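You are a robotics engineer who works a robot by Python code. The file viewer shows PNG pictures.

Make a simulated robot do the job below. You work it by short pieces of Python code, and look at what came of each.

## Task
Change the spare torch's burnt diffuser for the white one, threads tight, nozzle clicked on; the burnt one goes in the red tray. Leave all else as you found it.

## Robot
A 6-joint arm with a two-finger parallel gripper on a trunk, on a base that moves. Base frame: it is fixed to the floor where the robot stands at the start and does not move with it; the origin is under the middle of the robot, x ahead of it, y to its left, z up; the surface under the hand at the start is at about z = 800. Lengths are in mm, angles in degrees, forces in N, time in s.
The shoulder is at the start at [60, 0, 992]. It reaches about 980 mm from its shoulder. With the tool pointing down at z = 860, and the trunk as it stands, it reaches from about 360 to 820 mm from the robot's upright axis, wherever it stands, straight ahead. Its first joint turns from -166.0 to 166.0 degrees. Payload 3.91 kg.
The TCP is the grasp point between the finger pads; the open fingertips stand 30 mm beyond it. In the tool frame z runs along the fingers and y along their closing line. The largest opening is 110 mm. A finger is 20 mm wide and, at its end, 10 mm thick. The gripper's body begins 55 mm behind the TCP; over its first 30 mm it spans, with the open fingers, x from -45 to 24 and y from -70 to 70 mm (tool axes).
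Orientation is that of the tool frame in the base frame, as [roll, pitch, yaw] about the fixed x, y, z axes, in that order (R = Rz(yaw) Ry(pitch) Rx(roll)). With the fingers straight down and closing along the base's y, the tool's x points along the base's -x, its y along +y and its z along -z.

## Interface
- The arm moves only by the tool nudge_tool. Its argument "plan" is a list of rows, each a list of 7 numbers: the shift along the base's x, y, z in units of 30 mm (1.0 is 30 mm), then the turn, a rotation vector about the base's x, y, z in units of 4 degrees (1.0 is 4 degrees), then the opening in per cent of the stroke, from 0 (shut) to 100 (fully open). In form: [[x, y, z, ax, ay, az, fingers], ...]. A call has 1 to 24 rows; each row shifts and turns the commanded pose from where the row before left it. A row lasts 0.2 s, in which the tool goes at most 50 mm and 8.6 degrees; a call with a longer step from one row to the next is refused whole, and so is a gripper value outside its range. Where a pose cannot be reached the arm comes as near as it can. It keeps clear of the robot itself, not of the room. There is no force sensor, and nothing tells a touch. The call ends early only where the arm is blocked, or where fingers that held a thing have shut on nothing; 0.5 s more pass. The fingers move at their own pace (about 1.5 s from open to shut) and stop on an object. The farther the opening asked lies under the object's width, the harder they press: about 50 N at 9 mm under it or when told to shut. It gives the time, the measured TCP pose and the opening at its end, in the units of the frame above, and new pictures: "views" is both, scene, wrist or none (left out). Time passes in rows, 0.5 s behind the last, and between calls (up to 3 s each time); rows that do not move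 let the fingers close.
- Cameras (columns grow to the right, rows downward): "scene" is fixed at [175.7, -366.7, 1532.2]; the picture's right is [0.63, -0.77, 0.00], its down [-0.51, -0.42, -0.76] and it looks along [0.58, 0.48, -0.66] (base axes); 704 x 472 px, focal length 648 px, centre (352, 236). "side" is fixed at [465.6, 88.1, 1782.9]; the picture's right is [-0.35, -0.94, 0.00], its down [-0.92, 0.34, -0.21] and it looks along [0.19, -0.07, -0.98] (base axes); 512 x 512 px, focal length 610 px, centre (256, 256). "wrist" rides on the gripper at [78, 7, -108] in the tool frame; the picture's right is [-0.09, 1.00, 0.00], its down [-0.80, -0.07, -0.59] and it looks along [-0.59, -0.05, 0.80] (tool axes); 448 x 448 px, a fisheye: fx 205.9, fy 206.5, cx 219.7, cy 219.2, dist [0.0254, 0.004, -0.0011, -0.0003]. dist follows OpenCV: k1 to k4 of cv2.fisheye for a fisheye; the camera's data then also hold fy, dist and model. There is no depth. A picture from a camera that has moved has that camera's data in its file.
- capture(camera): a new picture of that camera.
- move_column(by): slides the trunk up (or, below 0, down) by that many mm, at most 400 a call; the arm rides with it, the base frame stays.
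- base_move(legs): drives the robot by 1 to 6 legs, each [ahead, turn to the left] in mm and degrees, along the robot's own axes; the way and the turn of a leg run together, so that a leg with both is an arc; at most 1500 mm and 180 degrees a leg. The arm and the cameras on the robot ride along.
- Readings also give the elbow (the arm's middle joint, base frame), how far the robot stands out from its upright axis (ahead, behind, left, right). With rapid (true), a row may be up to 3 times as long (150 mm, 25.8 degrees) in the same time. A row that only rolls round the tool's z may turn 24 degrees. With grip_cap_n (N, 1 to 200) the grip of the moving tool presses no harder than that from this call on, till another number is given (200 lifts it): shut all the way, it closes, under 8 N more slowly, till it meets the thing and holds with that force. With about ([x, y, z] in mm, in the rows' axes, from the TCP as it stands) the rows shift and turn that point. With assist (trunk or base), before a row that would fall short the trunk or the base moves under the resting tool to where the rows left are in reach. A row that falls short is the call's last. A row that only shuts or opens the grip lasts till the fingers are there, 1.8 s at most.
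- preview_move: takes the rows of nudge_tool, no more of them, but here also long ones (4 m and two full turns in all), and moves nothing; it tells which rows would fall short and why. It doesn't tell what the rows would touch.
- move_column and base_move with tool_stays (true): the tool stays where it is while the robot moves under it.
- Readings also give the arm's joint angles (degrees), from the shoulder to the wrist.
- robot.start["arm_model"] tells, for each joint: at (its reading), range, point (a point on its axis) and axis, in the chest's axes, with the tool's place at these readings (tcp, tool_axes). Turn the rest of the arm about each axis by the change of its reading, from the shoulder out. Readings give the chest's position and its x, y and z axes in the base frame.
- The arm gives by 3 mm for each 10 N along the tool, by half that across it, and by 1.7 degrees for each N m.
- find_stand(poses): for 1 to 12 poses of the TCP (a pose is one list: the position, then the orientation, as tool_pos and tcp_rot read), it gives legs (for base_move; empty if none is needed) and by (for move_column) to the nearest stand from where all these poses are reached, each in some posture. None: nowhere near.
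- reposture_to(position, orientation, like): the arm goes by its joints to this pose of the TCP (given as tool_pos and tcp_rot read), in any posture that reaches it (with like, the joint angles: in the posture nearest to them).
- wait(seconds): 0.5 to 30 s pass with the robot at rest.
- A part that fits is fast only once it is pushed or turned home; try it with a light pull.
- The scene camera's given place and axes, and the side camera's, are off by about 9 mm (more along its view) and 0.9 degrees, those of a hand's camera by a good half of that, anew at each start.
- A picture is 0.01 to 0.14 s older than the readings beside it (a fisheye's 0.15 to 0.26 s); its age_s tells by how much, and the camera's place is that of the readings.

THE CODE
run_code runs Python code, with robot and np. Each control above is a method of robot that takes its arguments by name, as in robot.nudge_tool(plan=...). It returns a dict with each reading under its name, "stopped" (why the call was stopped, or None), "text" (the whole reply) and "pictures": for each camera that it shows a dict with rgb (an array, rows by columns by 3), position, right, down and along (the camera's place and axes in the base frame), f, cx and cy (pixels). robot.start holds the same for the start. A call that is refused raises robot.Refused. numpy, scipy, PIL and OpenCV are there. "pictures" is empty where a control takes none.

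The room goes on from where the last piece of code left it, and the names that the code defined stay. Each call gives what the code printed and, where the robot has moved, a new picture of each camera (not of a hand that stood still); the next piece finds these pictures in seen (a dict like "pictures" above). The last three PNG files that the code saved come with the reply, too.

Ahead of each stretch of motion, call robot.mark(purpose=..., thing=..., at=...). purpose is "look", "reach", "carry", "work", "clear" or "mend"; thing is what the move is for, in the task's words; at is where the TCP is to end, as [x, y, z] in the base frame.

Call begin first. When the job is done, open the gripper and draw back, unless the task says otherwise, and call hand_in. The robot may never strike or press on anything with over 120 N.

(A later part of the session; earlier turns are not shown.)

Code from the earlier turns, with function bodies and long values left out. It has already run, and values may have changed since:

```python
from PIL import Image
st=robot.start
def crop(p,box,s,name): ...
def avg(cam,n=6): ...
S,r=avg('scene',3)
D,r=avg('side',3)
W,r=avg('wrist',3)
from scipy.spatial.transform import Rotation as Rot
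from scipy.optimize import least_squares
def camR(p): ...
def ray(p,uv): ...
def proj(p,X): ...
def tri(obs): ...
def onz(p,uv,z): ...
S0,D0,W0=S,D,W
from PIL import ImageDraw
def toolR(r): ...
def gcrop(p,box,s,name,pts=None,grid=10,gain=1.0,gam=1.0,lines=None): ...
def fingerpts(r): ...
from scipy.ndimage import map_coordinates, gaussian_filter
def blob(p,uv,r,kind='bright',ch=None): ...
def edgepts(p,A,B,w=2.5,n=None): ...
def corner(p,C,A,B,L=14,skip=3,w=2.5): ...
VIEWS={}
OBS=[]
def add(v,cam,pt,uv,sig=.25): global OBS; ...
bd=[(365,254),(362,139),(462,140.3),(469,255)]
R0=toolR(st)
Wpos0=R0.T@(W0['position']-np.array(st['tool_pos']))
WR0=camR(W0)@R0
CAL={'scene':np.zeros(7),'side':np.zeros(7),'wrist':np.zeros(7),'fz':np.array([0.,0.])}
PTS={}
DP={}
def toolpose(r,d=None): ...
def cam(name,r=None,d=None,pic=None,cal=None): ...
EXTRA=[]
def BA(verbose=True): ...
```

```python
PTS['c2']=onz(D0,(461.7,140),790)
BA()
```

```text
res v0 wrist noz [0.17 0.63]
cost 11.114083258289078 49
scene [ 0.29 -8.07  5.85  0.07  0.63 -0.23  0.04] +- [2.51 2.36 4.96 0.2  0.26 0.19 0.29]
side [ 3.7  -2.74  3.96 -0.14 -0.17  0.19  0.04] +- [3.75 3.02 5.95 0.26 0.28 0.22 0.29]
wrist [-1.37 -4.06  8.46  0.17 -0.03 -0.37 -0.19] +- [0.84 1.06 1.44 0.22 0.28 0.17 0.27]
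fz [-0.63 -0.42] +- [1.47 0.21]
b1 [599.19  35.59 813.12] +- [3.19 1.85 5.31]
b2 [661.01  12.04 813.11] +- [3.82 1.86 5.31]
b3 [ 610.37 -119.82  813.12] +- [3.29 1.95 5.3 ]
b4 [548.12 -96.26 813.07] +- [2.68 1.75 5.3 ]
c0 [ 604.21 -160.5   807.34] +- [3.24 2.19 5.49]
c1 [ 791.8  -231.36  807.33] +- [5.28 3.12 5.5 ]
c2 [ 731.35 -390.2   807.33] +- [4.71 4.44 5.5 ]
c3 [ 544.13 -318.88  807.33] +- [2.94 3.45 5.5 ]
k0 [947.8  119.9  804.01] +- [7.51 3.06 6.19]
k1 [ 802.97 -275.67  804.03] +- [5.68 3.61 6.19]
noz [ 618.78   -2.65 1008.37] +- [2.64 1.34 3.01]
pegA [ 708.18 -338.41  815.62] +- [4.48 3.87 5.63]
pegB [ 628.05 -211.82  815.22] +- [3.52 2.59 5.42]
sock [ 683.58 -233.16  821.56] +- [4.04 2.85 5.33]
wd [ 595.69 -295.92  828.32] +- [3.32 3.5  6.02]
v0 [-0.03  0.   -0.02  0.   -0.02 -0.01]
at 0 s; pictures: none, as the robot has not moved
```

```python
cur=np.array([430.0,14.3,1172.8]); psi=0.0; grip=100.0; last=st; LOG=[]
def wpose(w):
    R=camR(w).T@WR0; return np.array(w['position'])-R@WposN, R
WposN=np.array([78.2,6.84,-108.0])
def show(r):
    print('t',r['clock'],'pos',r['tool_pos'],'rot',r['tcp_rot'],'gap',r['finger_gap'],'stopped',r['stopped'],'| cmd',cur,round(psi,1),'j',r['joint angles'],'chest z',r['chest position'][2])
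def send(P,PS,G,views='none',**kw):
    """P: positions per row, PS: yaw per row, G: grip per row"""
    global cur,psi,grip,last
    rows=[]; p=cur.copy(); a=psi
    for q,b,g in zip(P,PS,G):
        q=np.array(q,float); rows.append([*map(float,(q-p)/30),0.,0.,float((b-a)/4),float(g)]); p=q; a=b
    r=robot.nudge_tool(plan=rows,views=views,**kw)
    cur,psi,grip,last=p,float(a),float(G[-1]),r; LOG.append((cur.copy(),psi,grip,r)); show(r); return r
def ease(n):
    t=np.arange(1,n+1)/n; return .35*t+.65*(3*t**2-2*t**3)
def smoothpath(way,rad=25):
    pts=[cur.copy()]+[np.array(w,float) for w in way]; out=[pts[0]]
    for i in range(1,len(pts)-1):
        a,b,c=pts[i-1:i+2]; la,lc=np.linalg.norm(a-b),np.linalg.norm(c-b); rr=min(rad,la/2,lc/2)
        A=b+(a-b)/la*rr; C=b+(c-b)/lc*rr
        for t in np.linspace(0,1,9): out.append((1-t)**2*A+2*t*(1-t)*b+t*t*C)
    out.append(pts[-1]); return np.array(out)
def go(way,ps=None,g=None,step=25,n=None,rad=25,**kw):
    if np.ndim(way)==1: way=[way]
    Q=smoothpath(way,rad); s=np.r_[0,np.cumsum(np.linalg.norm(np.diff(Q,axis=0),axis=1))]
    ps=psi if ps is None else ps; g=grip if g is None else g
    n=n or int(min(24,max(2,np.ceil(s[-1]/step),np.ceil(abs(ps-psi)/6.3))))
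    e=ease(n); P=np.stack([np.interp(e*s[-1],s,Q[:,k]) for k in range(3)],1)
    return send(P,psi+(ps-psi)*e,[g]*n,**kw)
def snap(name,n=4):
    pics={c:avg(c,n if c=='wrist' else 2)[0] for c in('scene','side','wrist')}; VIEWS[name]=(last,pics)
    p,R=wpose(pics['wrist']); print('pose from wrist data',p,Rot.from_matrix(R).as_euler('xyz',degrees=True))
    return [cam(c,last,pic=pics[c]) for c in('scene','side','wrist')]
robot.mark(purpose='reach',thing='nozzle',at=[619,-2.6,990])
r=go([[600,-1,1110],[618.8,-2.6,1062]],g=42,step=24,rad=50)
print(r['text'])
S,D,W=snap('v1')
print(VIEWS['v1'][1]['scene']['position'],VIEWS['v1'][1]['side']['position'])
allp=lambda: np.array([PTS[n] for n in PTS if n[0]!='T'])
gcrop(W,(60,100,380,320),4.5,'a.png',proj(W,np.r_[allp(),fingerpts(last)]),gam=.7,grid=20)
gcrop(S,(300,160,420,330),7,'b.png',proj(S,np.r_[allp(),fingerpts(last)]),gam=.7)
```

```text
t 2.5 pos [619.3, -2.3, 1062.4] rot [-180.0, -0.1, 179.9] gap 46.4 stopped None | cmd [ 618.8   -2.6 1062. ] 0.0 j [0.2, 23.6, 0.0, 84.0, 0.0, 72.4, -0.2] chest z 992.3
clock: 2.5
tool_pos: [619.3, -2.3, 1062.4]
tcp_rot: [-180.0, -0.1, 179.9]
finger_gap: 46.4
joint angles: [0.2, 23.6, 0.0, 84.0, 0.0, 72.4, -0.2]
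elbow: [254.7, -0.4, 1342.1]
joints allow a turn about the tool's z of: [170.0, -170.0]
trunk travel left (down, up): [-417.0, 193.0]
robot x, y, heading: [1.8, 3.1, 0.1]
stands out: [664.0, 260.0, 263.0, 263.0]
chest position: [0.8, -0.5, 992.3]
chest axes: [[1.0, 0.0, 0.0], [0.0, 1.0, 0.0], [0.0, 0.0, 1.0]]
pose from wrist data [ 618.88   -1.49 1061.66] [179.97   0.05 179.85]
[ 175.7 -366.7 1532.2] [ 465.6   88.1 1782.9]
at 2 s; pictures: scene, wrist, side, a.png, b.png
```

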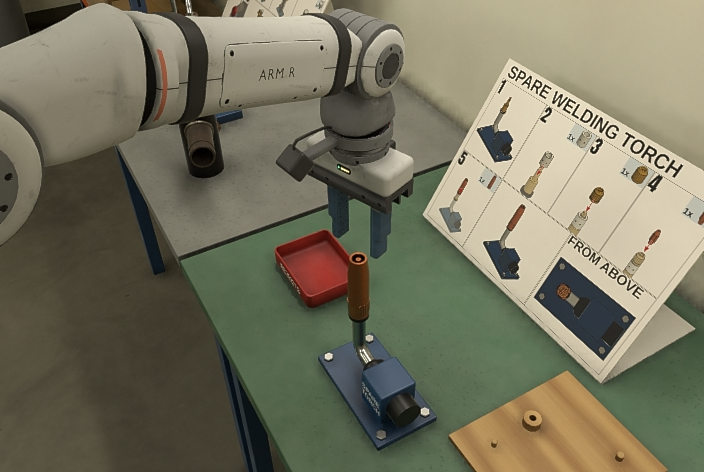

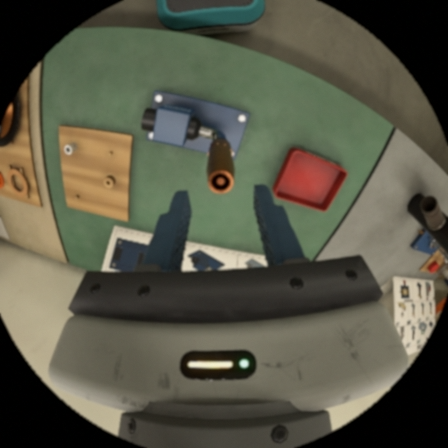

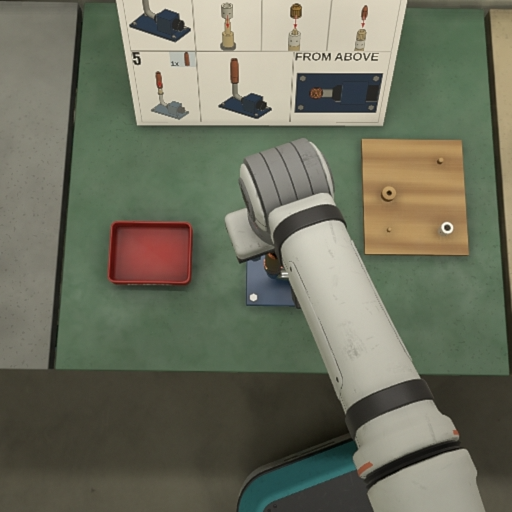

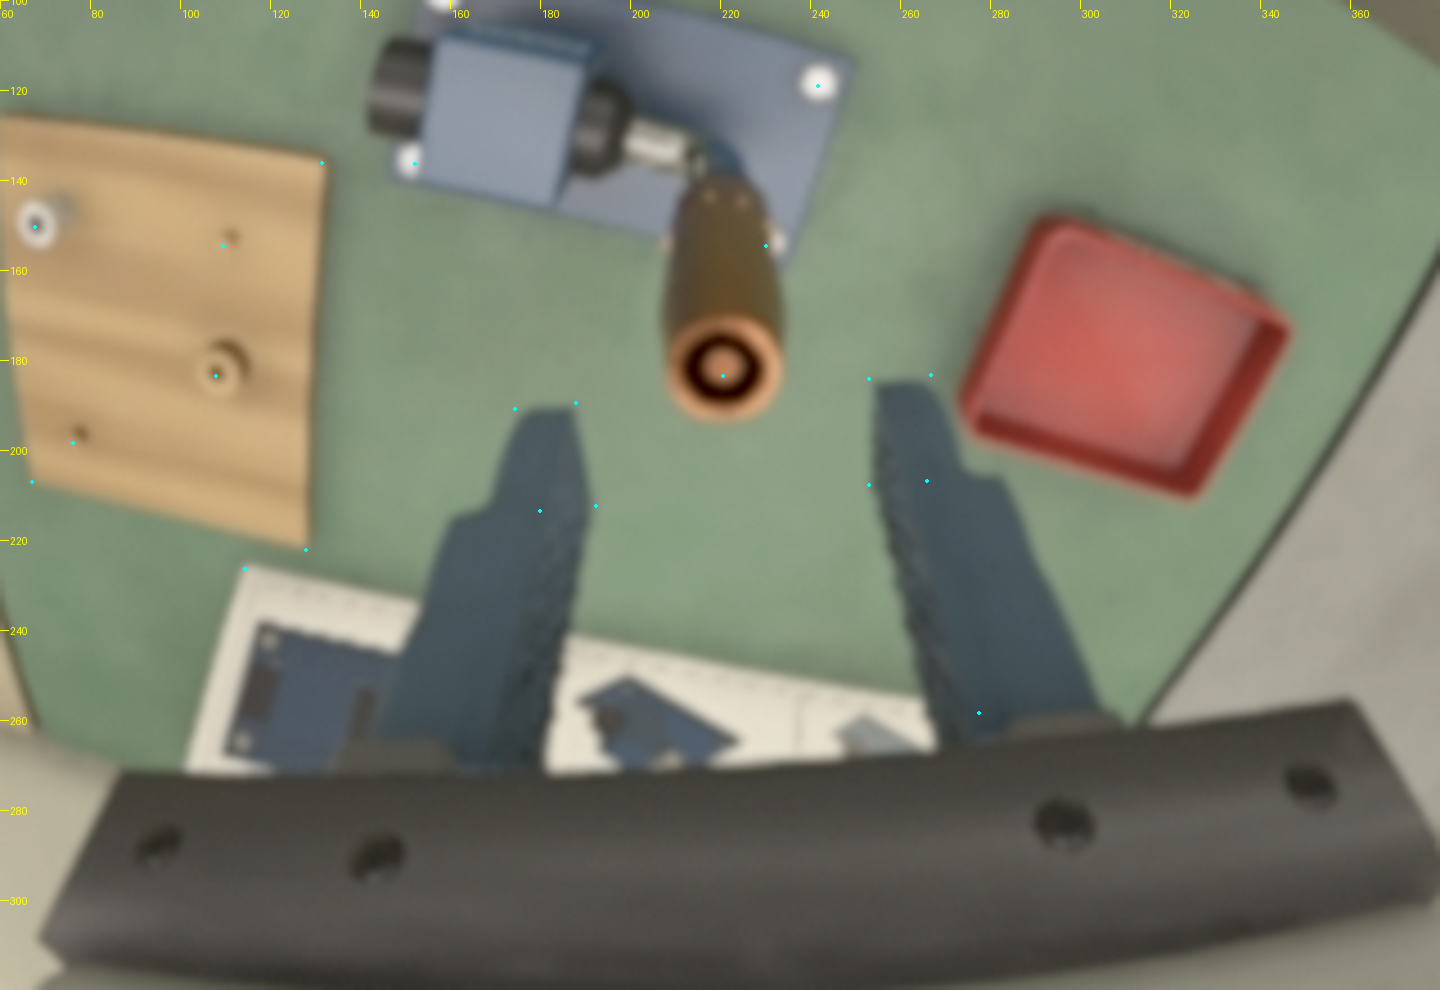

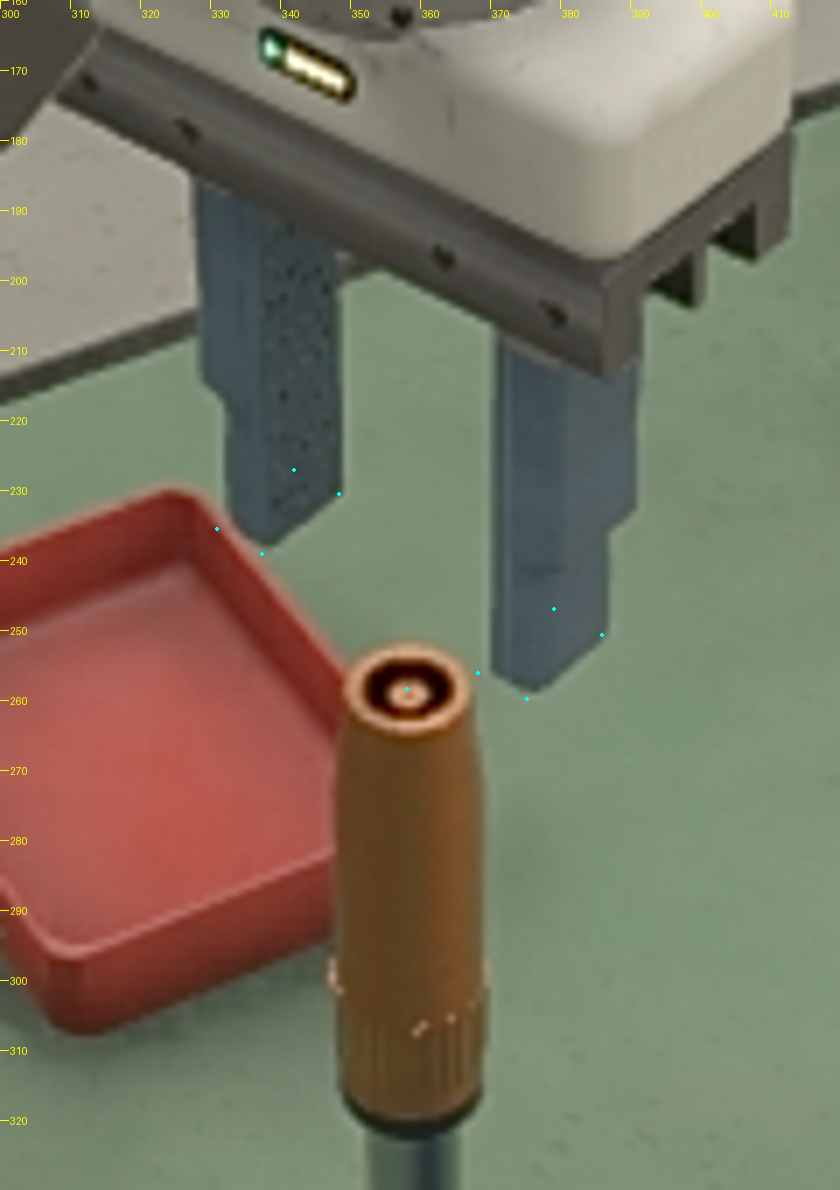

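```python
def circle(C,r,n=48,a0=0,a1=360):
    a=np.radians(np.linspace(a0,a1,n)); return np.array(C,float)+r*np.stack([np.cos(a),np.sin(a),0*a],1)
def ringfit(p,C,r,sign,ch=(1,0,0),w=2.0,a0=0,a1=360,fixr=False):
    """horizontal circle; sign=+1 if brighter outward. returns uv of centre, C, r, rms"""
    g=p['rgb'].astype(float)@np.array(ch,float); C=np.array(C,float); t=np.arange(-w,w+.01,.1)
    for it in range(4):
        Q=proj(p,circle(C,r,48,a0,a1)); Tn=proj(p,circle(C,r,48,a0+1,a1+1))-Q; N=np.stack([Tn[:,1],-Tn[:,0]],1); N/=np.linalg.norm(N,axis=1)[:,None]
        N*=np.sign(((proj(p,circle(C,r+1,48,a0,a1))-Q)*N).sum(1))[:,None]
        X=Q[:,None]+t[None,:,None]*N[:,None]; v=map_coordinates(g,[X[...,1]-.5,X[...,0]-.5],order=3)
        d=np.diff(v,axis=1)*sign; d=np.clip(d-.3*d.max(1,keepdims=True),0,None)+1e-9; off=(d*(t[1:]-.05)).sum(1)/d.sum(1); E=Q+off[:,None]*N
        f=lambda x: ((proj(p,circle([x[0],x[1],C[2]],r if fixr else x[2],48,a0,a1))-E)*N).sum(1)
        s=least_squares(f,[C[0],C[1],r],loss='soft_l1',f_scale=.3); C[:2]=s.x[:2]; r=r if fixr else s.x[2]
    return proj(p,C),C,r,np.sqrt(np.mean(s.fun**2))
s5,c5=np.sin(np.radians(5)),np.cos(np.radians(5)); tl=np.arctan2(.5935,.8048)
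WR0=np.array([[-s5,c5,0],[-np.cos(tl)*c5,-np.cos(tl)*s5,-np.sin(tl)],[-np.sin(tl)*c5,-np.sin(tl)*s5,np.cos(tl)]]); Wpos0=WposN.copy()
for v in VIEWS:
    p,R=wpose(VIEWS[v][1]['wrist']); print(v,p,Rot.from_matrix(R).as_euler('xyz',degrees=True),VIEWS[v][0]['tool_pos'],VIEWS[v][0]['tcp_rot'])
def vc(v,c): return cam(c,VIEWS[v][0],DP.get(v),pic=VIEWS[v][1][c])
for v,c,uv in [('v0','scene',(358.25,258.35)),('v0','side',(275.9,251.5)),('v1','wrist',(220.8,182))]:
    p=vc(v,c); o=ringfit(p,onz(p,uv,1008),8,1,w=1.6); o2=ringfit(p,onz(p,uv,1008),11,-1,ch=(1,0,0),w=1.6); print(v,c,o,o2); add(v,c,'noz',o[0],.15)
W=vc('v1','wrist')
add('v1','wrist','b1',blob(W,(242,118.3),6,ch=(1,0,0))); add('v1','wrist','b4',blob(W,(158.5,98.3),5.5,ch=(1,0,0)),.3)
add('v1','wrist','b3',(151.3,135.3),.6)
add('v1','wrist','sock',blob(W,(108.5,182.5),3.2,'dark'),.3); add('v1','wrist','wd',blob(W,(68.3,149.8),7,ch=(0,0,1)),.35)
bd=[(133,135),(128.5,221.5),(67,206.5),(58.5,125.5)]
for i in range(4): add('v1','wrist','c%d'%i,corner(W,bd[i],bd[i-1],bd[(i+1)%4],16,3,3),.35)
add('v1','wrist','k1',corner(W,(114.3,225),(101,271),(153,233.5),16,3,3),.5)
add('v1','wrist','F+-',(187.6,190.3),.5); add('v1','wrist','F--',(191.6,212),.8); add('v1','wrist','F++',(254.2,184.8),.5); add('v1','wrist','F-+',(253.8,207.5),.8)
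add('v1','scene','F++',(338.3,238.3),.5); add('v1','scene','F-+',(349,230.3),.4); add('v1','scene','F+-',(370,255.5),.5)
for o in OBS:
    if o[0]=='v1': print(o)
BA()
```

```text
v0 [ 430.09   14.31 1172.8 ] [-179.97   -0.    180.  ] [430.6, 14.4, 1172.6] [-180.0, 0.0, 179.9]
v1 [ 618.88   -1.4  1061.66] [180.     0.05 179.95] [619.3, -2.3, 1062.4] [-180.0, -0.1, 179.9]
v0 scene (array([358.27, 258.42]), array([ 619.22,   -2.4 , 1008.  ]), np.float64(7.743631591369395), np.float64(0.07880656446578188)) (array([358.21, 258.37]), array([ 619.24,   -2.29, 1008.  ]), np.float64(10.60319877254642), np.float64(0.08523134704674996))
v0 side (array([276.07, 251.45]), array([ 618.88,   -2.89, 1008.  ]), np.float64(7.4176049144071055), np.float64(0.23611605899343266)) (array([275.92, 251.52]), array([ 618.85,   -2.67, 1008.  ]), np.float64(10.947526347774392), np.float64(0.14548947850584878))
v1 wrist (array([220.72, 182.2 ]), array([ 618.17,   -2.45, 1008.  ]), np.float64(7.381507056403204), np.float64(0.07555034765043558)) (array([220.72, 182.57]), array([ 618.51,   -2.48, 1008.  ]), np.float64(10.916791869583749), np.float64(0.2576899055127124))
('v1', 'wrist', 'noz', array([220.72, 182.2 ]), 0.15)
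('v1', 'wrist', 'b1', array([242.07, 118.49]), 0.25)
('v1', 'wrist', 'b4', array([158.67,  98.44]), 0.3)
('v1', 'wrist', 'b3', array([151.3, 135.3]), 0.6)
('v1', 'wrist', 'sock', array([108.17, 182.82]), 0.3)
('v1', 'wrist', 'wd', array([ 68.2 , 149.77]), 0.35)
('v1', 'wrist', 'c0', array([132.19, 135.77]), 0.35)
('v1', 'wrist', 'c1', array([128.11, 222.  ]), 0.35)
('v1', 'wrist', 'c2', array([ 67.15, 206.61]), 0.35)
('v1', 'wrist', 'c3', array([ 58.73, 125.89]), 0.35)
('v1', 'wrist', 'k1', array([114.39, 225.42]), 0.5)
('v1', 'wrist', 'F+-', array([187.6, 190.3]), 0.5)
('v1', 'wrist', 'F--', array([191.6, 212. ]), 0.8)
('v1', 'wrist', 'F++', array([254.2, 184.8]), 0.5)
('v1', 'wrist', 'F-+', array([253.8, 207.5]), 0.8)
('v1', 'scene', 'F++', array([338.3, 238.3]), 0.5)
('v1', 'scene', 'F-+', array([349. , 230.3]), 0.4)
('v1', 'scene', 'F+-', array([370. , 255.5]), 0.5)
res v0 wrist noz [-0.01  0.61]
res v1 wrist b3 [0.96 0.41]
res v1 wrist F++ [-0.86  0.22]
cost 18.044553407771545 85
scene [ 0.45 -8.5   8.61  0.11  0.72 -0.27  0.03] +- [2.22 2.1  2.96 0.15 0.17 0.14 0.29]
side [ 4.69 -2.36  7.18 -0.08 -0.14  0.23  0.05] +- [2.91 2.42 4.12 0.18 0.22 0.17 0.29]
wrist [-1.66 -3.9   8.47  0.06 -0.09 -0.25 -0.27] +- [0.49 0.96 1.41 0.15 0.16 0.15 0.27]
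fz [-0.68 -0.49] +- [1.47 0.16]
b1 [597.63  35.73 814.79] +- [1.04 0.88 2.2 ]
b2 [659.13  12.34 814.78] +- [1.22 0.89 2.2 ]
b3 [ 608.77 -118.95  814.8 ] +- [1.13 0.9  2.2 ]
b4 [547.04 -95.47 814.73] +- [0.98 0.87 2.2 ]
c0 [ 602.94 -159.27  808.51] +- [1.16 0.98 2.35]
c1 [ 789.55 -229.72  808.5 ] +- [1.81 1.25 2.36]
c2 [ 729.38 -387.72  808.5 ] +- [1.85 1.77 2.36]
c3 [ 543.29 -317.05  808.5 ] +- [1.37 1.52 2.36]
k0 [944.57 119.92 805.02] +- [2.73 1.71 2.87]
k1 [ 800.42 -273.83  805.03] +- [2.15 1.51 2.87]
noz [ 617.29   -2.64 1009.33] +- [0.59 0.43 1.67]
pegA [ 706.44 -336.3   816.68] +- [1.82 1.45 2.69]
pegB [ 626.58 -210.38  816.57] +- [1.36 1.1  2.49]
sock [ 681.81 -231.58  822.75] +- [1.42 1.13 2.34]
wd [ 594.55 -294.32  828.97] +- [1.39 1.63 2.95]
v0 [-0.02  0.05 -0.05  0.03 -0.02 -0.02]
v1 [-0.01 -0.04  0.04 -0.03  0.01  0.01]
at 2 s; pictures: none, as the robot has not moved
```

```python
S=vc('v0','scene')
def zs(p,xy,uv,r=0):
    """height at which the near point of a circle radius r about xy shows at row uv[1]"""
    d=p['position'][:2]-xy; d=d/np.linalg.norm(d); Z=np.arange(780,1150,.05); X=np.c_[np.tile(xy+d*r,(len(Z),1)),Z]; return Z[np.argmin(np.linalg.norm(proj(p,X)-uv,axis=1))]
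ax=PTS['noz'][:2].copy()
print('nozzle bottom',zs(S,ax,(359,320),12.7),'rib top',zs(S,ax,(359,306.8),13),'collar bottom',zs(S,ax,(359,322.8),12.5),'taper start',zs(S,ax,(358.4,272),0))
robot.mark(purpose='reach',thing='nozzle',at=[617,-2.8,978])
r=go([[616.8,-2.9,1040],[616.8,-2.9,978]],g=33,step=14)
S,D,W=snap('v2')
Wt=cam('wrist',pic=W)
p,R=toolpose(last); Xt=R.T@(PTS['noz']-p); print(Xt, ringfit(Wt,Xt,7.5,1,w=2.5))
gcrop(W,(160,120,290,290),6,'a.png',proj(W,np.r_[allp(),fingerpts(last)]),gam=.7,grid=20)
gcrop(S,(320,220,400,340),9,'b.png',proj(S,np.r_[allp(),fingerpts(last)]),gam=.7)
```

```text
nozzle bottom 914.9499999998773 rib top 939.6999999998548 collar bottom 909.3999999998823 taper start 987.0499999998117
t 4.3 pos [618.7, -2.6, 975.2] rot [-180.0, -0.1, 179.9] gap 36.4 stopped None | cmd [616.8  -2.9 978. ] 0.0 j [0.3, 27.3, 0.0, 92.1, 0.0, 60.7, -0.2] chest z 992.3
pose from wrist data [618.32  -1.15 976.03] [-179.93    0.01  179.94]
[  1.47  -0.05 -34.13] (array([223.63, 260.09]), array([  5.07,   0.67, -34.13]), np.float64(7.237638434068544), np.float64(0.4089582497675918))
at 4 s; pictures: scene, wrist, side, a.png, b.png
```

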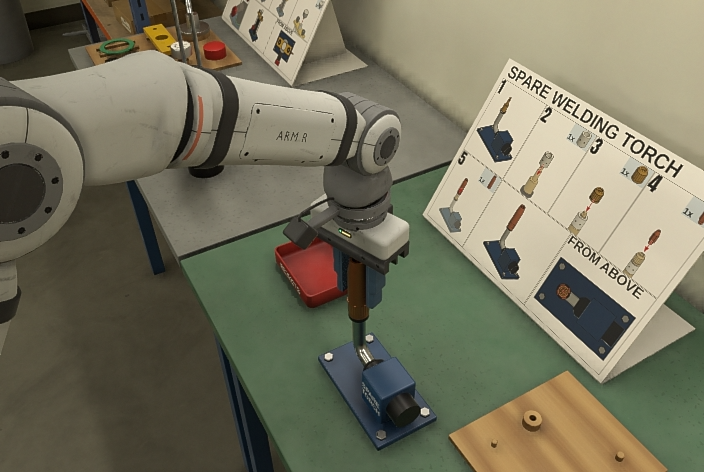

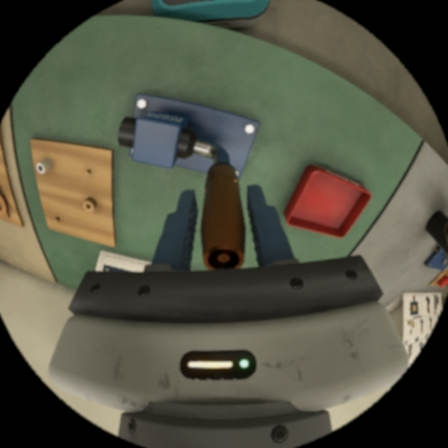

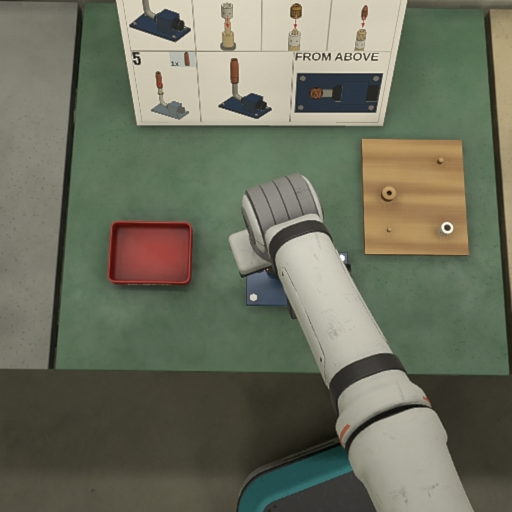

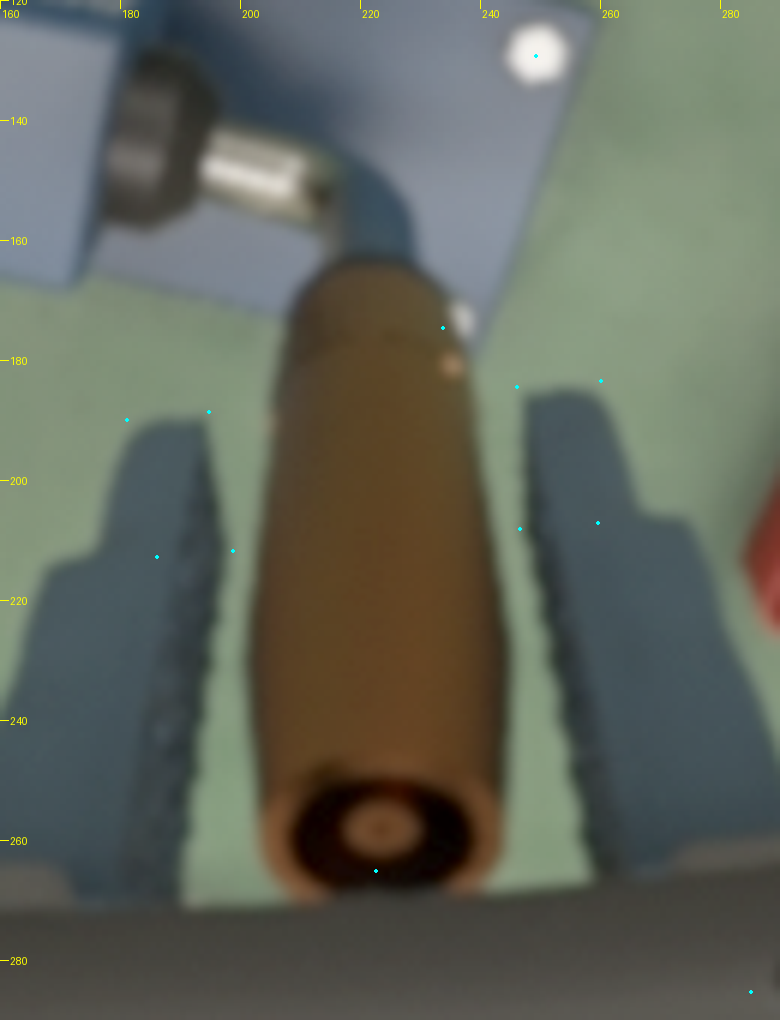

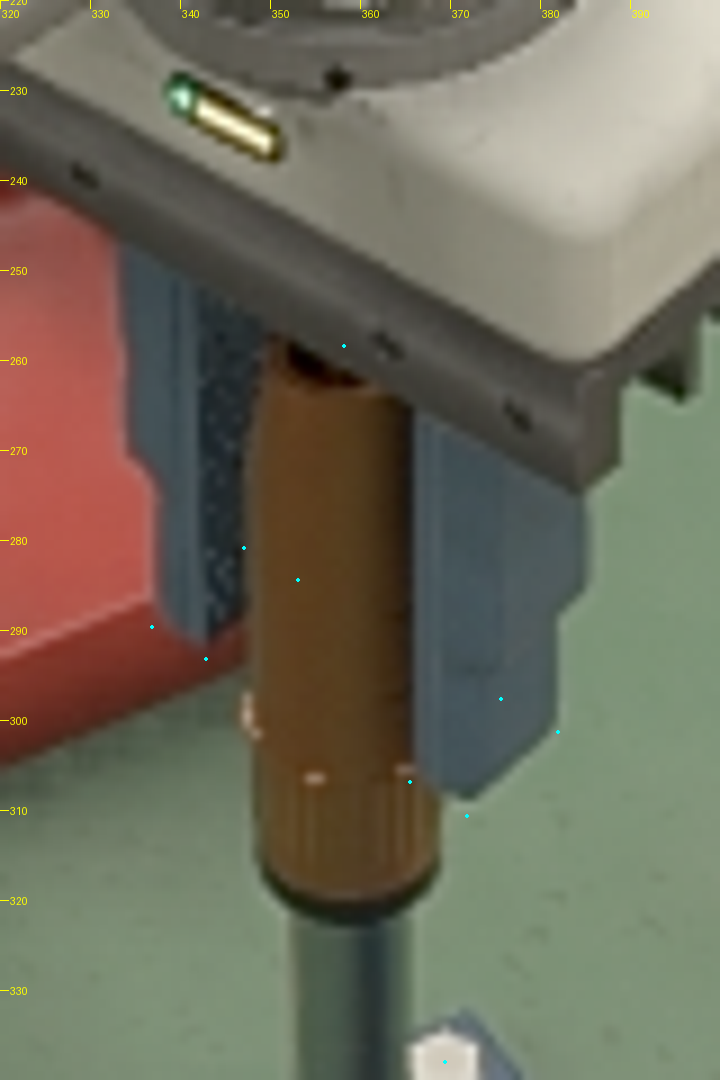

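```python
def autow(v,names,verbose=True):
    W=vc(v,'wrist')
    for n in names:
        uv=proj(W,PTS[n]); dist=np.linalg.norm(PTS[n]-W['position']); k=W['f']/dist
        if n[0]=='b': q=blob(W,uv,6*k+2.8,ch=(1,0,0)); sg=.2
        elif n=='sock': q=blob(W,uv,4*k+1.3,'dark'); sg=.3
        elif n=='wd': q=blob(W,uv,10*k+2.8,ch=(0,0,1)); sg=.35
        elif n[0]=='c':
            i=int(n[1]); nb=[proj(W,PTS[n]+.15*(PTS['c%d'%(j%4)]-PTS[n])) for j in(i-1,i+1)]; q=corner(W,uv,nb[0],nb[1],16,3,3); sg=.35
        add(v,'wrist',n,q,sg)
        if verbose: print(v,n,q,q-uv)
autow('v2',['b1','b4','sock','wd','c0','c1','c2','c3'])
W=vc('v2','wrist'); o=ringfit(W,onz(W,(223.6,259.8),1009),7.5,1,w=2,a0=50,a1=310); print(o); add('v2','wrist','noz',o[0],.25)
TS={'v1':[(312.7,171.6),(326.8,178.5),(363.3,196.8),(379,205),(357.3,162.4)],'v2':[None,(329.3,239.5),(362.8,258.2),(377.4,266.2),(357.4,228.7)],'v0':[None,None,(190,191.8),(207.3,202.6),None]}
for v in TS:
    for i,uv in enumerate(TS[v]):
        if uv and i>0: q=blob(vc(v,'scene'),uv,3.2,'dark'); add(v,'scene','Ts%d'%i,q,.2); print(v,i,q)
for v in('v0','v1','v2'):
    for i,uv in [(1,(144,290.5)),(2,(296.5,283)),(3,(351.3,274.3))]: q=blob(vc(v,'wrist'),uv,10,'dark'); add(v,'wrist','Ts%d'%i,q,.6)
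for i in(1,2,3,4):
    ob=[]
    for o in OBS:
        if o[2]=='Ts%d'%i:
            c=vc(o[0],o[1]); p,R=toolpose(VIEWS[o[0]][0]); c['position']=R.T@(c['position']-p); c['right'],c['down'],c['along']=camR(c)@R; ob.append((c,o[3]))
    PTS['Ts%d'%i]=tri(ob)[0]; print(tri(ob))
import inspect
DSIG=np.array([1.2,1.2,1.2,.1,.1,.1])
def BA(verbose=True,only=None):
    names=sorted({o[2] for o in OBS if o[2][0]!='F'}); vs=sorted({o[0] for o in OBS})
    for n in names:
        if n not in PTS:
            ob=[(vc(o[0],o[1]),o[3]) for o in OBS if o[2]==n]; PTS[n]=tri(ob)[0]
    for v in vs: DP.setdefault(v,np.zeros(6))
    x0=np.concatenate([CAL['scene'],CAL['side'],CAL['wrist'],CAL['fz']]+[PTS[n] for n in names]+[DP[v] for v in vs])
    groups={}
    for o in OBS: groups.setdefault((o[0],o[1]),[]).append(o)
    def un(x):
        c={'scene':x[:7],'side':x[7:14],'wrist':x[14:21],'fz':x[21:23]}; k=23
        P={n:x[k+3*i:k+3*i+3] for i,n in enumerate(names)}; k+=3*len(names)
        return c,P,{v:x[k+6*i:k+6*i+6] for i,v in enumerate(vs)}
    cache={}
    def res(x,show=False):
        c,P,d=un(x); out=[]
        for (v,cn),ob in groups.items():
            key=np.concatenate([c[cn],c['fz'],d[v]]+[P[o[2]] for o in ob if o[2] in P]).tobytes()
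            if not show and (v,cn,key) in cache: out.append(cache[v,cn,key]); continue
            r=VIEWS[v][0]; cc=cam(cn,r,d[v],cal=c); p,R=toolpose(r,d[v]); X=[]
            for _,_,n,uv,sg in ob:
                if n[0]=='F': X.append(p+R@np.array([(10+c['fz'][1])*(1 if n[1]=='+' else -1),(r['finger_gap']/2-c['fz'][1])*(1 if n[2]=='+' else -1),30+c['fz'][0]]))
                elif n[0]=='T': X.append(p+R@P[n])
                else: X.append(P[n])
            e=proj(cc,np.array(X))-np.array([o[3] for o in ob]); es=e/np.array([o[4] for o in ob])[:,None]; out.append(es.ravel()); cache[v,cn,key]=out[-1]
            if show:
                for o,a,b in zip(ob,e,es):
                    if np.abs(b).max()>2: print('res',o[:3],a)
        out+= [c['scene']/[6,6,12,.6,.6,.6,.3],c['side']/[6,6,12,.6,.6,.6,.3],c['wrist']/[3,3,6,.4,.4,.4,.3],c['fz']/[.7,.5]]
        for v in vs: out.append(d[v]/DSIG)
        for grp in (['b1','b2','b3','b4'],['c0','c1','c2','c3'],['k0','k1']):
            z=np.array([P[n][2] for n in grp]); out.append((z-z.mean())/.15)
        for f in EXTRA: out.append(np.ravel(f(c,P,d)))
        return np.concatenate(out)
    s=least_squares(res,x0,loss='soft_l1',f_scale=2,x_scale='jac',max_nfev=40,ftol=1e-5); c,P,d=un(s.x); CAL.update(c); PTS.update(P); DP.update(d)
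    sd=np.sqrt(np.diag(np.linalg.pinv(s.jac.T@s.jac))); cs,Ps,ds=un(sd)
    if verbose:
        res(s.x,True); print('cost',s.cost,len(s.fun)-len(x0))
        for k in c: print(k,c[k],'+-',cs[k])
        for n in names:
            if only is None or n in only: print(n,P[n],'+-',Ps[n])
        for v in vs:
            if only is None or v in only: print(v,'true',toolpose(VIEWS[v][0],d[v])[0],d[v][3:],'read',VIEWS[v][0]['tool_pos'],'wd',wpose(VIEWS[v][1]['wrist'])[0])
BA()
p,R=toolpose(last,DP['v2']); print(R.T@(PTS['noz']-p))
```

```text
v2 b1 [249.59 129.08] [ 0.18 -0.18]
v2 b4 [141.59 103.76] [1.31 0.39]
v2 sock [ 88.32 206.48] [ 1.49 -0.91]
v2 wd [ 40.74 168.23] [ 1.73 -0.59]
v2 c0 [111.72 150.78] [ 1.37 -0.64]
v2 c1 [115.08 247.58] [ 0.9  -0.99]
v2 c2 [ 48.39 228.3 ] [ 1.05 -1.08]
v2 c3 [ 30.25 139.08] [ 1.75 -0.45]
(array([223.66, 260.34]), array([ 614.24,   -1.94, 1009.  ]), np.float64(7.351205602390169), np.float64(0.12287190811904897))
v1 1 [327.08 179.02]
v1 2 [363.39 197.15]
v1 3 [379.51 205.3 ]
v1 4 [357.33 162.59]
v2 1 [329.26 239.78]
v2 2 [363.14 258.54]
v2 3 [377.7  266.72]
v2 4 [357.42 228.95]
v0 2 [190.05 192.41]
v0 3 [207.49 203.11]
(array([ 56.3 ,  -3.64, -90.31]), [array([-1.9,  3.6]), array([-1. ,  8.9]), array([11.6, 40.4]), array([11.4, 38.8]), array([11.4, 39.4])])
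(array([-24.61,  31.89, -19.6 ]), [array([-12.4,  -8.9]), array([-11.4, -13.7]), array([  9.2, -11.1]), array([-19.3, -11.7]), array([-19.2, -11.7]), array([-19.3, -11.8])])
(array([ 27.35,  -2.12, -62.98]), [array([-35.9, -14.8]), array([-32.7, -14. ]), array([-40.9, -19.7]), array([-140.9,    9. ]), array([-140.8,    8.7]), array([-140.8,    8.8])])
(array([ 17.6 , -12.66, -97.31]), [array([-0.2,  0. ]), array([ 0.1, -0. ])])
res ('v0', 'scene', 'b1') [0.62 0.5 ]
res ('v0', 'scene', 'b4') [ 0.19 -0.58]
res ('v0', 'scene', 'c1') [0.07 0.93]
res ('v0', 'scene', 'F++') [-30.49   2.81]
res ('v0', 'scene', 'F-+') [-29.57   2.1 ]
res ('v0', 'scene', 'F+-') [-29.48   6.08]
res ('v0', 'scene', 'k0') [0.14 1.55]
res ('v0', 'scene', 'noz') [ 0.57 -0.21]
res ('v0', 'scene', 'Ts2') [ 1.07 -0.17]
res ('v0', 'scene', 'Ts3') [ 5.65 -0.83]
res ('v0', 'side', 'b1') [ 0.56 -0.11]
res ('v0', 'side', 'b4') [ 0.61 -0.11]
res ('v0', 'wrist', 'b1') [-1.26  0.79]
res ('v0', 'wrist', 'b4') [-0.17  1.4 ]
res ('v0', 'wrist', 'noz') [-1.59  1.88]
res ('v0', 'wrist', 'wd') [ 1.87 -0.36]
res ('v0', 'wrist', 'c3') [1.72 0.32]
res ('v0', 'wrist', 'c1') [ 1.57 -3.59]
res ('v0', 'wrist', 'Ts2') [-18.58 -22.83]
res ('v0', 'wrist', 'Ts3') [-93.98 -14.38]
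res ('v1', 'wrist', 'noz') [ 0.15 -0.73]
res ('v1', 'wrist', 'b1') [ 1.05 -0.23]
res ('v1', 'wrist', 'b3') [1.37 0.57]
res ('v1', 'wrist', 'c1') [0.06 1.04]
res ('v1', 'wrist', 'k1') [-0.62  2.15]
res ('v1', 'wrist', 'F++') [-0.38  1.12]
res ('v1', 'wrist', 'Ts2') [-18.53 -22.71]
res ('v1', 'wrist', 'Ts3') [-93.97 -14.26]
res ('v1', 'scene', 'F++') [ 1.93 -0.27]
res ('v1', 'scene', 'F-+') [ 1.89 -0.26]
res ('v1', 'scene', 'F+-') [2.66 0.31]
res ('v1', 'scene', 'Ts1') [-0.45  0.29]
res ('v1', 'scene', 'Ts2') [-1.64 -0.29]
res ('v1', 'scene', 'Ts3') [-2.36  0.1 ]
res ('v2', 'wrist', 'b1') [ 2.35 -0.06]
res ('v2', 'wrist', 'b4') [ 0.13 -0.5 ]
res ('v2', 'wrist', 'sock') [-0.07  0.81]
res ('v2', 'wrist', 'c1') [0.4  1.89]
res ('v2', 'wrist', 'c2') [-0.04  0.71]
res ('v2', 'wrist', 'Ts2') [-18.59 -22.8 ]
res ('v2', 'wrist', 'Ts3') [-93.97 -14.28]
res ('v2', 'scene', 'Ts1') [0.11 7.44]
res ('v2', 'scene', 'Ts2') [-0.48 -7.4 ]
res ('v2', 'scene', 'Ts3') [-0.52 -7.92]
cost 2463.145496562189 129
scene [ 9.26  4.05 29.91 -0.78  1.52 -0.08 -0.03] +- [4.18 2.97 6.42 0.22 0.31 0.22 0.3 ]
side [ -9.44 -12.86  34.42   0.79  -1.36   0.47   0.14] +- [4.18 4.29 6.9  0.3  0.3  0.24 0.31]
wrist [ 2.35 -1.61  4.88 -0.97  1.35  0.45  1.37] +- [0.87 0.8  1.2  0.26 0.3  0.2  0.47]
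fz [-0.15 -0.65] +- [0.7  0.17]
Ts1 [ 55.69  -3.03 -88.45] +- [0.93 0.77 1.04]
Ts2 [-51.05  42.24  14.54] +- [7.   5.98 6.88]
Ts3 [-60.77  26.27  25.29] +- [9.89 7.93 9.75]
Ts4 [ 11.81  -4.39 -85.87] +- [3.09 2.57 3.15]
b1 [591.5   30.6  831.83] +- [1.38 1.46 2.6 ]
b2 [650.5    9.86 831.86] +- [1.64 1.46 2.6 ]
b3 [ 602.63 -116.78  831.84] +- [1.5  1.71 2.6 ]
b4 [543.82 -95.06 831.73] +- [1.41 1.58 2.6 ]
c0 [ 596.62 -155.57  826.9 ] +- [1.54 1.92 2.71]
c1 [ 773.92 -221.31  826.98] +- [2.57 2.62 2.72]
c2 [ 717.35 -373.68  826.88] +- [2.52 3.82 2.72]
c3 [ 540.08 -307.67  826.92] +- [1.94 3.1  2.72]
k0 [916.65 112.11 828.25] +- [3.86 2.48 3.09]
k1 [ 782.51 -262.28  828.19] +- [2.79 2.92 3.08]
noz [ 615.74   -2.98 1010.73] +- [1.27 1.08 1.57]
pegA [ 695.03 -323.33  836.24] +- [2.37 3.2  2.98]
pegB [ 619.7  -204.2   834.04] +- [1.75 2.26 2.81]
sock [ 672.14 -223.9   839.97] +- [1.89 2.42 2.66]
wd [ 589.44 -285.09  846.26] +- [1.83 2.94 2.89]
v0 true [ 409.26   22.63 1172.29] [-0.08 -4.04  0.1 ] read [430.6, 14.4, 1172.6] wd [ 430.09   14.31 1172.8 ]
v1 true [ 621.48   -2.71 1060.31] [ 0.13  0.39 -0.  ] read [619.3, -2.3, 1062.4] wd [ 618.88   -1.4  1061.66]
v2 true [618.59  -5.35 977.15] [-0.22  0.08 -0.11] read [618.7, -2.6, 975.2] wd [618.32  -1.15 976.03]
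[  2.97   2.23 -33.57]
at 4 s; pictures: none, as the robot has not moved
```

```python
for v in('v0','v1','v2'):
    for i,uv in [(2,(144,290.5)),(1,(296.5,283)),(3,(95,288))]: q=blob(vc(v,'wrist'),uv,10 if i<3 else 8,'dark'); add(v,'wrist','Ts%d'%i,q,1.5)
for k in CAL: CAL[k]=CAL[k]*0
CAL['scene'][:]=[.45,-8.5,8.6,.11,.72,-.27,0]; CAL['side'][:]=[4.7,-2.4,7.2,-.08,-.14,.23,0]; CAL['wrist'][:]=[-1.66,-3.9,8.5,.06,-.09,-.25,0]
for v in DP: DP[v]=np.zeros(6)
def triT(n):
    ob=[]
    for o in OBS:
        if o[2]==n:
            c=vc(o[0],o[1]); p,R=toolpose(VIEWS[o[0]][0],DP.get(o[0])); c['position']=R.T@(c['position']-p); c['right'],c['down'],c['along']=camR(c)@R; ob.append((c,o[3]))
    return tri(ob)
PTS.clear()
for i in(1,2,3,4): PTS['Ts%d'%i]=triT('Ts%d'%i)[0]; print(triT('Ts%d'%i))
EXTRA[:]=[lambda c,P,d:[(P['Ts1'][1]+P['Ts2'][1])/.1,(P['Ts1'][0]-P['Ts2'][0])/.1,(P['Ts1'][2]-P['Ts2'][2])/.1,(P['Ts3'][0]-P['Ts2'][0])/.2,(P['Ts3'][2]-P['Ts2'][2])/.2]]
BA()
p,R=toolpose(last,DP['v2']); print(R.T@(PTS['noz']-p))
```

```text
(array([ 22.96,  24.69, -62.85]), [array([-0. ,  0.1]), array([0.4, 1.1]), array([1.1, 1. ]), array([1.2, 1.1]), array([1.1, 1. ])])
(array([ 22.78, -24.65, -62.48]), [array([-0.2,  0. ]), array([-0.1,  1. ]), array([ 0.2, -0.1]), array([0.5, 1.1]), array([0.1, 0.8]), array([0.2, 0.9])])
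(array([ 22.62, -45.08, -62.09]), [array([-0.6, -0.2]), array([-0.1,  1. ]), array([ 0.7, -0.1]), array([0.2, 0.8]), array([-0. ,  0.7]), array([0.1, 0.7])])
(array([ 17.69, -12.74, -97.48]), [array([-0.2,  0. ]), array([ 0.1, -0. ])])
cost 25.047278416649803 134
scene [ 1.78 -8.48  6.2   0.17  0.81 -0.23 -0.02] +- [2.31 1.92 3.3  0.14 0.17 0.13 0.28]
side [ 2.83 -3.06  5.07 -0.02 -0.24  0.31  0.04] +- [2.34 2.56 4.31 0.18 0.17 0.16 0.29]
wrist [-1.47 -4.01  6.83  0.06 -0.03 -0.17 -0.14] +- [0.3  0.6  0.84 0.16 0.13 0.13 0.22]
fz [-0.12 -0.5 ] +- [0.7  0.12]
Ts1 [ 23.    25.15 -62.7 ] +- [0.45 0.17 0.82]
Ts2 [ 23.01 -25.15 -62.69] +- [0.44 0.17 0.82]
Ts3 [ 23.1  -45.91 -62.61] +- [0.45 0.29 0.82]
Ts4 [  26.58  -20.13 -105.58] +- [2.09 1.7  2.18]
b1 [597.33  35.82 812.75] +- [1.14 0.95 1.85]
b2 [659.18  12.32 812.74] +- [1.34 0.99 1.85]
b3 [ 608.8  -119.64  812.76] +- [1.25 1.05 1.85]
b4 [546.86 -96.17 812.7 ] +- [1.11 0.98 1.84]
c0 [ 602.88 -160.18  806.58] +- [1.25 1.13 1.98]
c1 [ 790.42 -230.72  806.57] +- [1.92 1.48 2.  ]
c2 [ 730.12 -389.62  806.56] +- [1.91 2.04 2.  ]
c3 [ 543.18 -318.8   806.56] +- [1.46 1.7  1.99]
k0 [945.34 120.58 803.08] +- [2.82 1.73 2.55]
k1 [ 801.38 -274.99  803.09] +- [2.19 1.74 2.54]
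noz [ 617.69   -2.52 1007.43] +- [0.87 0.77 1.22]
pegA [ 707.06 -337.86  814.97] +- [1.87 1.75 2.34]
pegB [ 626.77 -211.49  814.68] +- [1.46 1.3  2.17]
sock [ 682.32 -232.7   820.78] +- [1.5  1.36 1.96]
wd [ 594.72 -295.94  827.02] +- [1.45 1.72 2.23]
v0 true [ 430.32   15.01 1171.95] [-0.    0.01 -0.04] read [430.6, 14.4, 1172.6] wd [ 430.09   14.31 1172.8 ]
v1 true [ 619.71   -2.33 1061.55] [0.02 0.05 0.02] read [619.3, -2.3, 1062.4] wd [ 618.88   -1.4  1061.66]
v2 true [618.27  -3.12 976.71] [-0.02 -0.08  0.01] read [618.7, -2.6, 975.2] wd [618.32  -1.15 976.03]
[  0.59   0.59 -30.72]
at 4 s; pictures: none, as the robot has not moved
```

```python
def pseudo(r,c,ps,w):
    q=dict(r); q['raw_pos']=r['tool_pos']; q['cmd']=np.array(c,float); q['psi']=ps; pw,Rw=wpose(w)
    q['tool_pos']=list(np.round(.6*np.array(c)+.2*np.array(r['tool_pos'])+.2*pw,2))
    Rc=Rot.from_euler('xyz',[180,0,180+ps],degrees=True)
    q['tcp_rot']=list(Rot.concatenate([Rc,Rot.from_matrix(Rw),Rot.from_matrix(toolR(r))]).mean().as_euler('xyz',degrees=True)); return q
for v,c in [('v0',[430,14.3,1172.8]),('v1',[618.8,-2.6,1062]),('v2',[616.8,-2.9,978])]:
    VIEWS[v]=(pseudo(VIEWS[v][0],c,0,VIEWS[v][1]['wrist']),VIEWS[v][1]); DP[v]*=0
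DSIG=np.array([.5,.5,.5,.07,.07,.07])
def snap(name,n=4):
    pics={c:avg(c,n if c=='wrist' else 2)[0] for c in('scene','side','wrist')}; VIEWS[name]=(pseudo(last,cur,psi,pics['wrist']),pics)
    p,R=wpose(pics['wrist']); print(name,'pose from wrist data',p,Rot.from_matrix(R).as_euler('xyz',degrees=True))
    return [vc(name,c) for c in('scene','side','wrist')]
def setgrip(g,**kw): return send([cur],[psi],[g],**kw)
robot.mark(purpose='reach',thing='nozzle',at=[616.8,-2.9,978])
r=setgrip(0)
S,D,W=snap('v3')
gcrop(W,(160,120,290,290),5,'a.png',gam=.7,grid=20)
if 21<r['finger_gap']<28:
    robot.mark(purpose='work',thing='nozzle',at=[616.8,-2.5,1008])
    r=go([616.7,-2.5,1008],n=10)
    S,D,W=snap('v4')
    gcrop(W,(160,120,290,290),5,'b.png',gam=.7,grid=20)
    gcrop(S,(320,220,400,340),8,'c.png',gam=.7)
```

```text
t 5.1 pos [618.1, -3.2, 977.4] rot [-180.0, 0.0, 179.8] gap 25.4 stopped None | cmd [616.8  -2.9 978. ] 0.0 j [0.3, 27.2, 0.0, 92.1, 0.1, 60.7, -0.2] chest z 992.4
v3 pose from wrist data [618.23  -1.67 976.32] [179.93   0.02 179.88]
t 7.4 pos [617.4, -1.7, 1006.0] rot [-180.0, -0.1, 179.9] gap 25.7 stopped None | cmd [ 616.7   -2.5 1008. ] 0.0 j [0.2, 25.5, 0.0, 89.9, -0.1, 64.7, -0.2] chest z 992.3
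v4 pose from wrist data [ 616.64   -1.17 1007.4 ] [-179.88   -0.08  179.93]
at 7 s; pictures: scene, wrist, side, a.png, b.png, c.png
```

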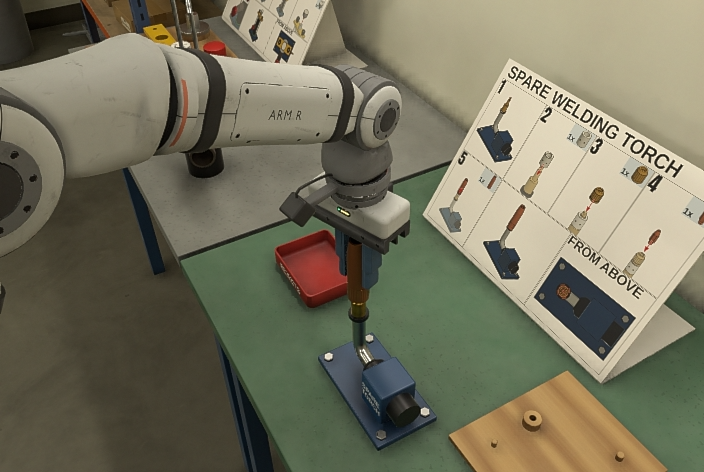

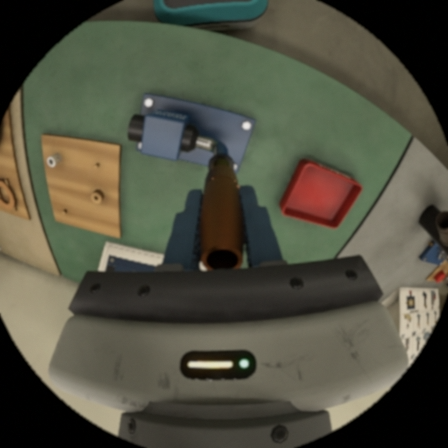

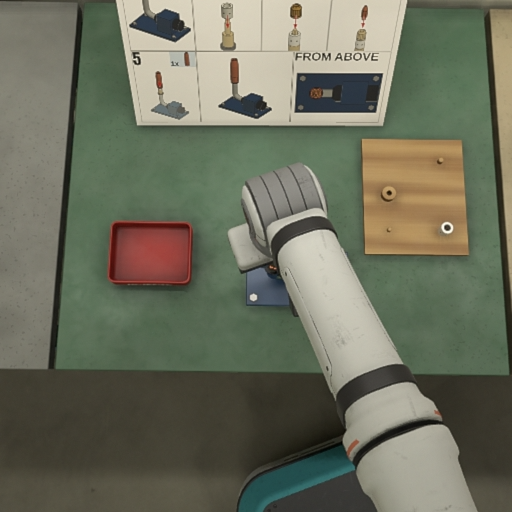

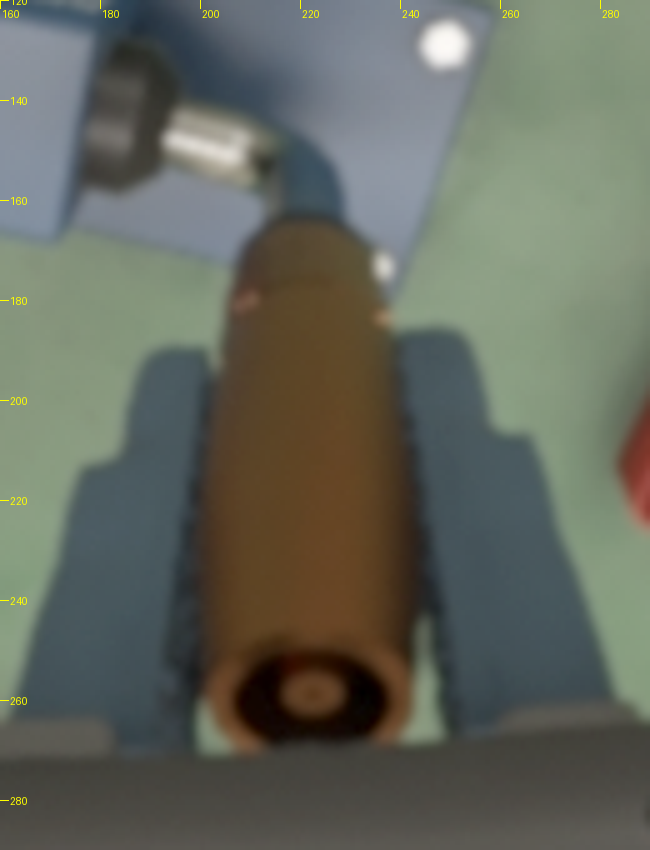

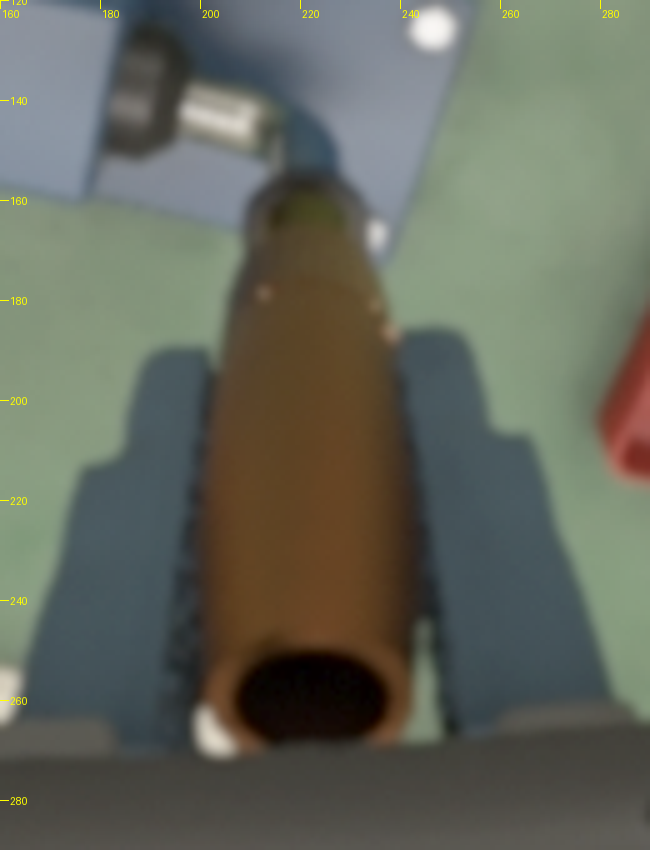

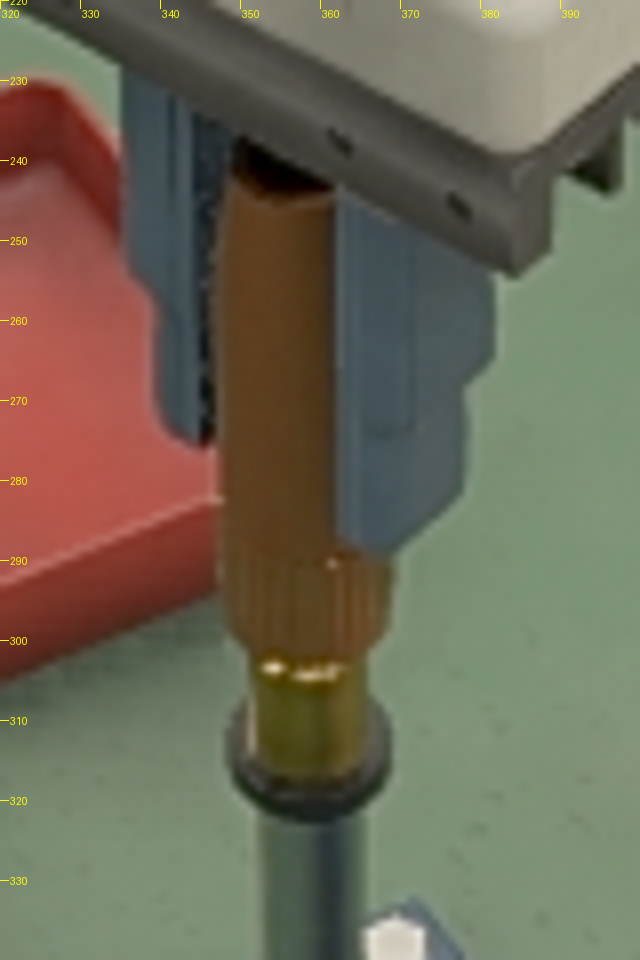

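```python
robot.mark(purpose='carry',thing='nozzle',at=[707,-338,870])
r=go([[616.7,-2.5,1110],[668,-190,1075],[706.5,-337.5,975],[706.5,-337.5,897]],n=24,rad=32)
S,D,W=snap('v5')
gcrop(W,(100,60,400,290),4.5,'a.png',proj(W,allp()),gam=.7,grid=20)
gcrop(S,(570,330,704,472),7,'b.png',proj(S,np.r_[allp(),fingerpts(VIEWS['v5'][0])]),gam=.7)
```

```text
t 12.8 pos [705.2, -337.3, 894.9] rot [-180.0, -0.1, 179.9] gap 25.7 stopped None | cmd [ 706.5 -337.5  897. ] 0.0 j [27.6, 58.9, 0.0, 47.1, -0.1, 74.0, -27.6] chest z 992.3
v5 pose from wrist data [ 704.94 -337.51  895.25] [-179.92   -0.04 -179.86]
at 13 s; pictures: scene, wrist, side, a.png, b.png
```

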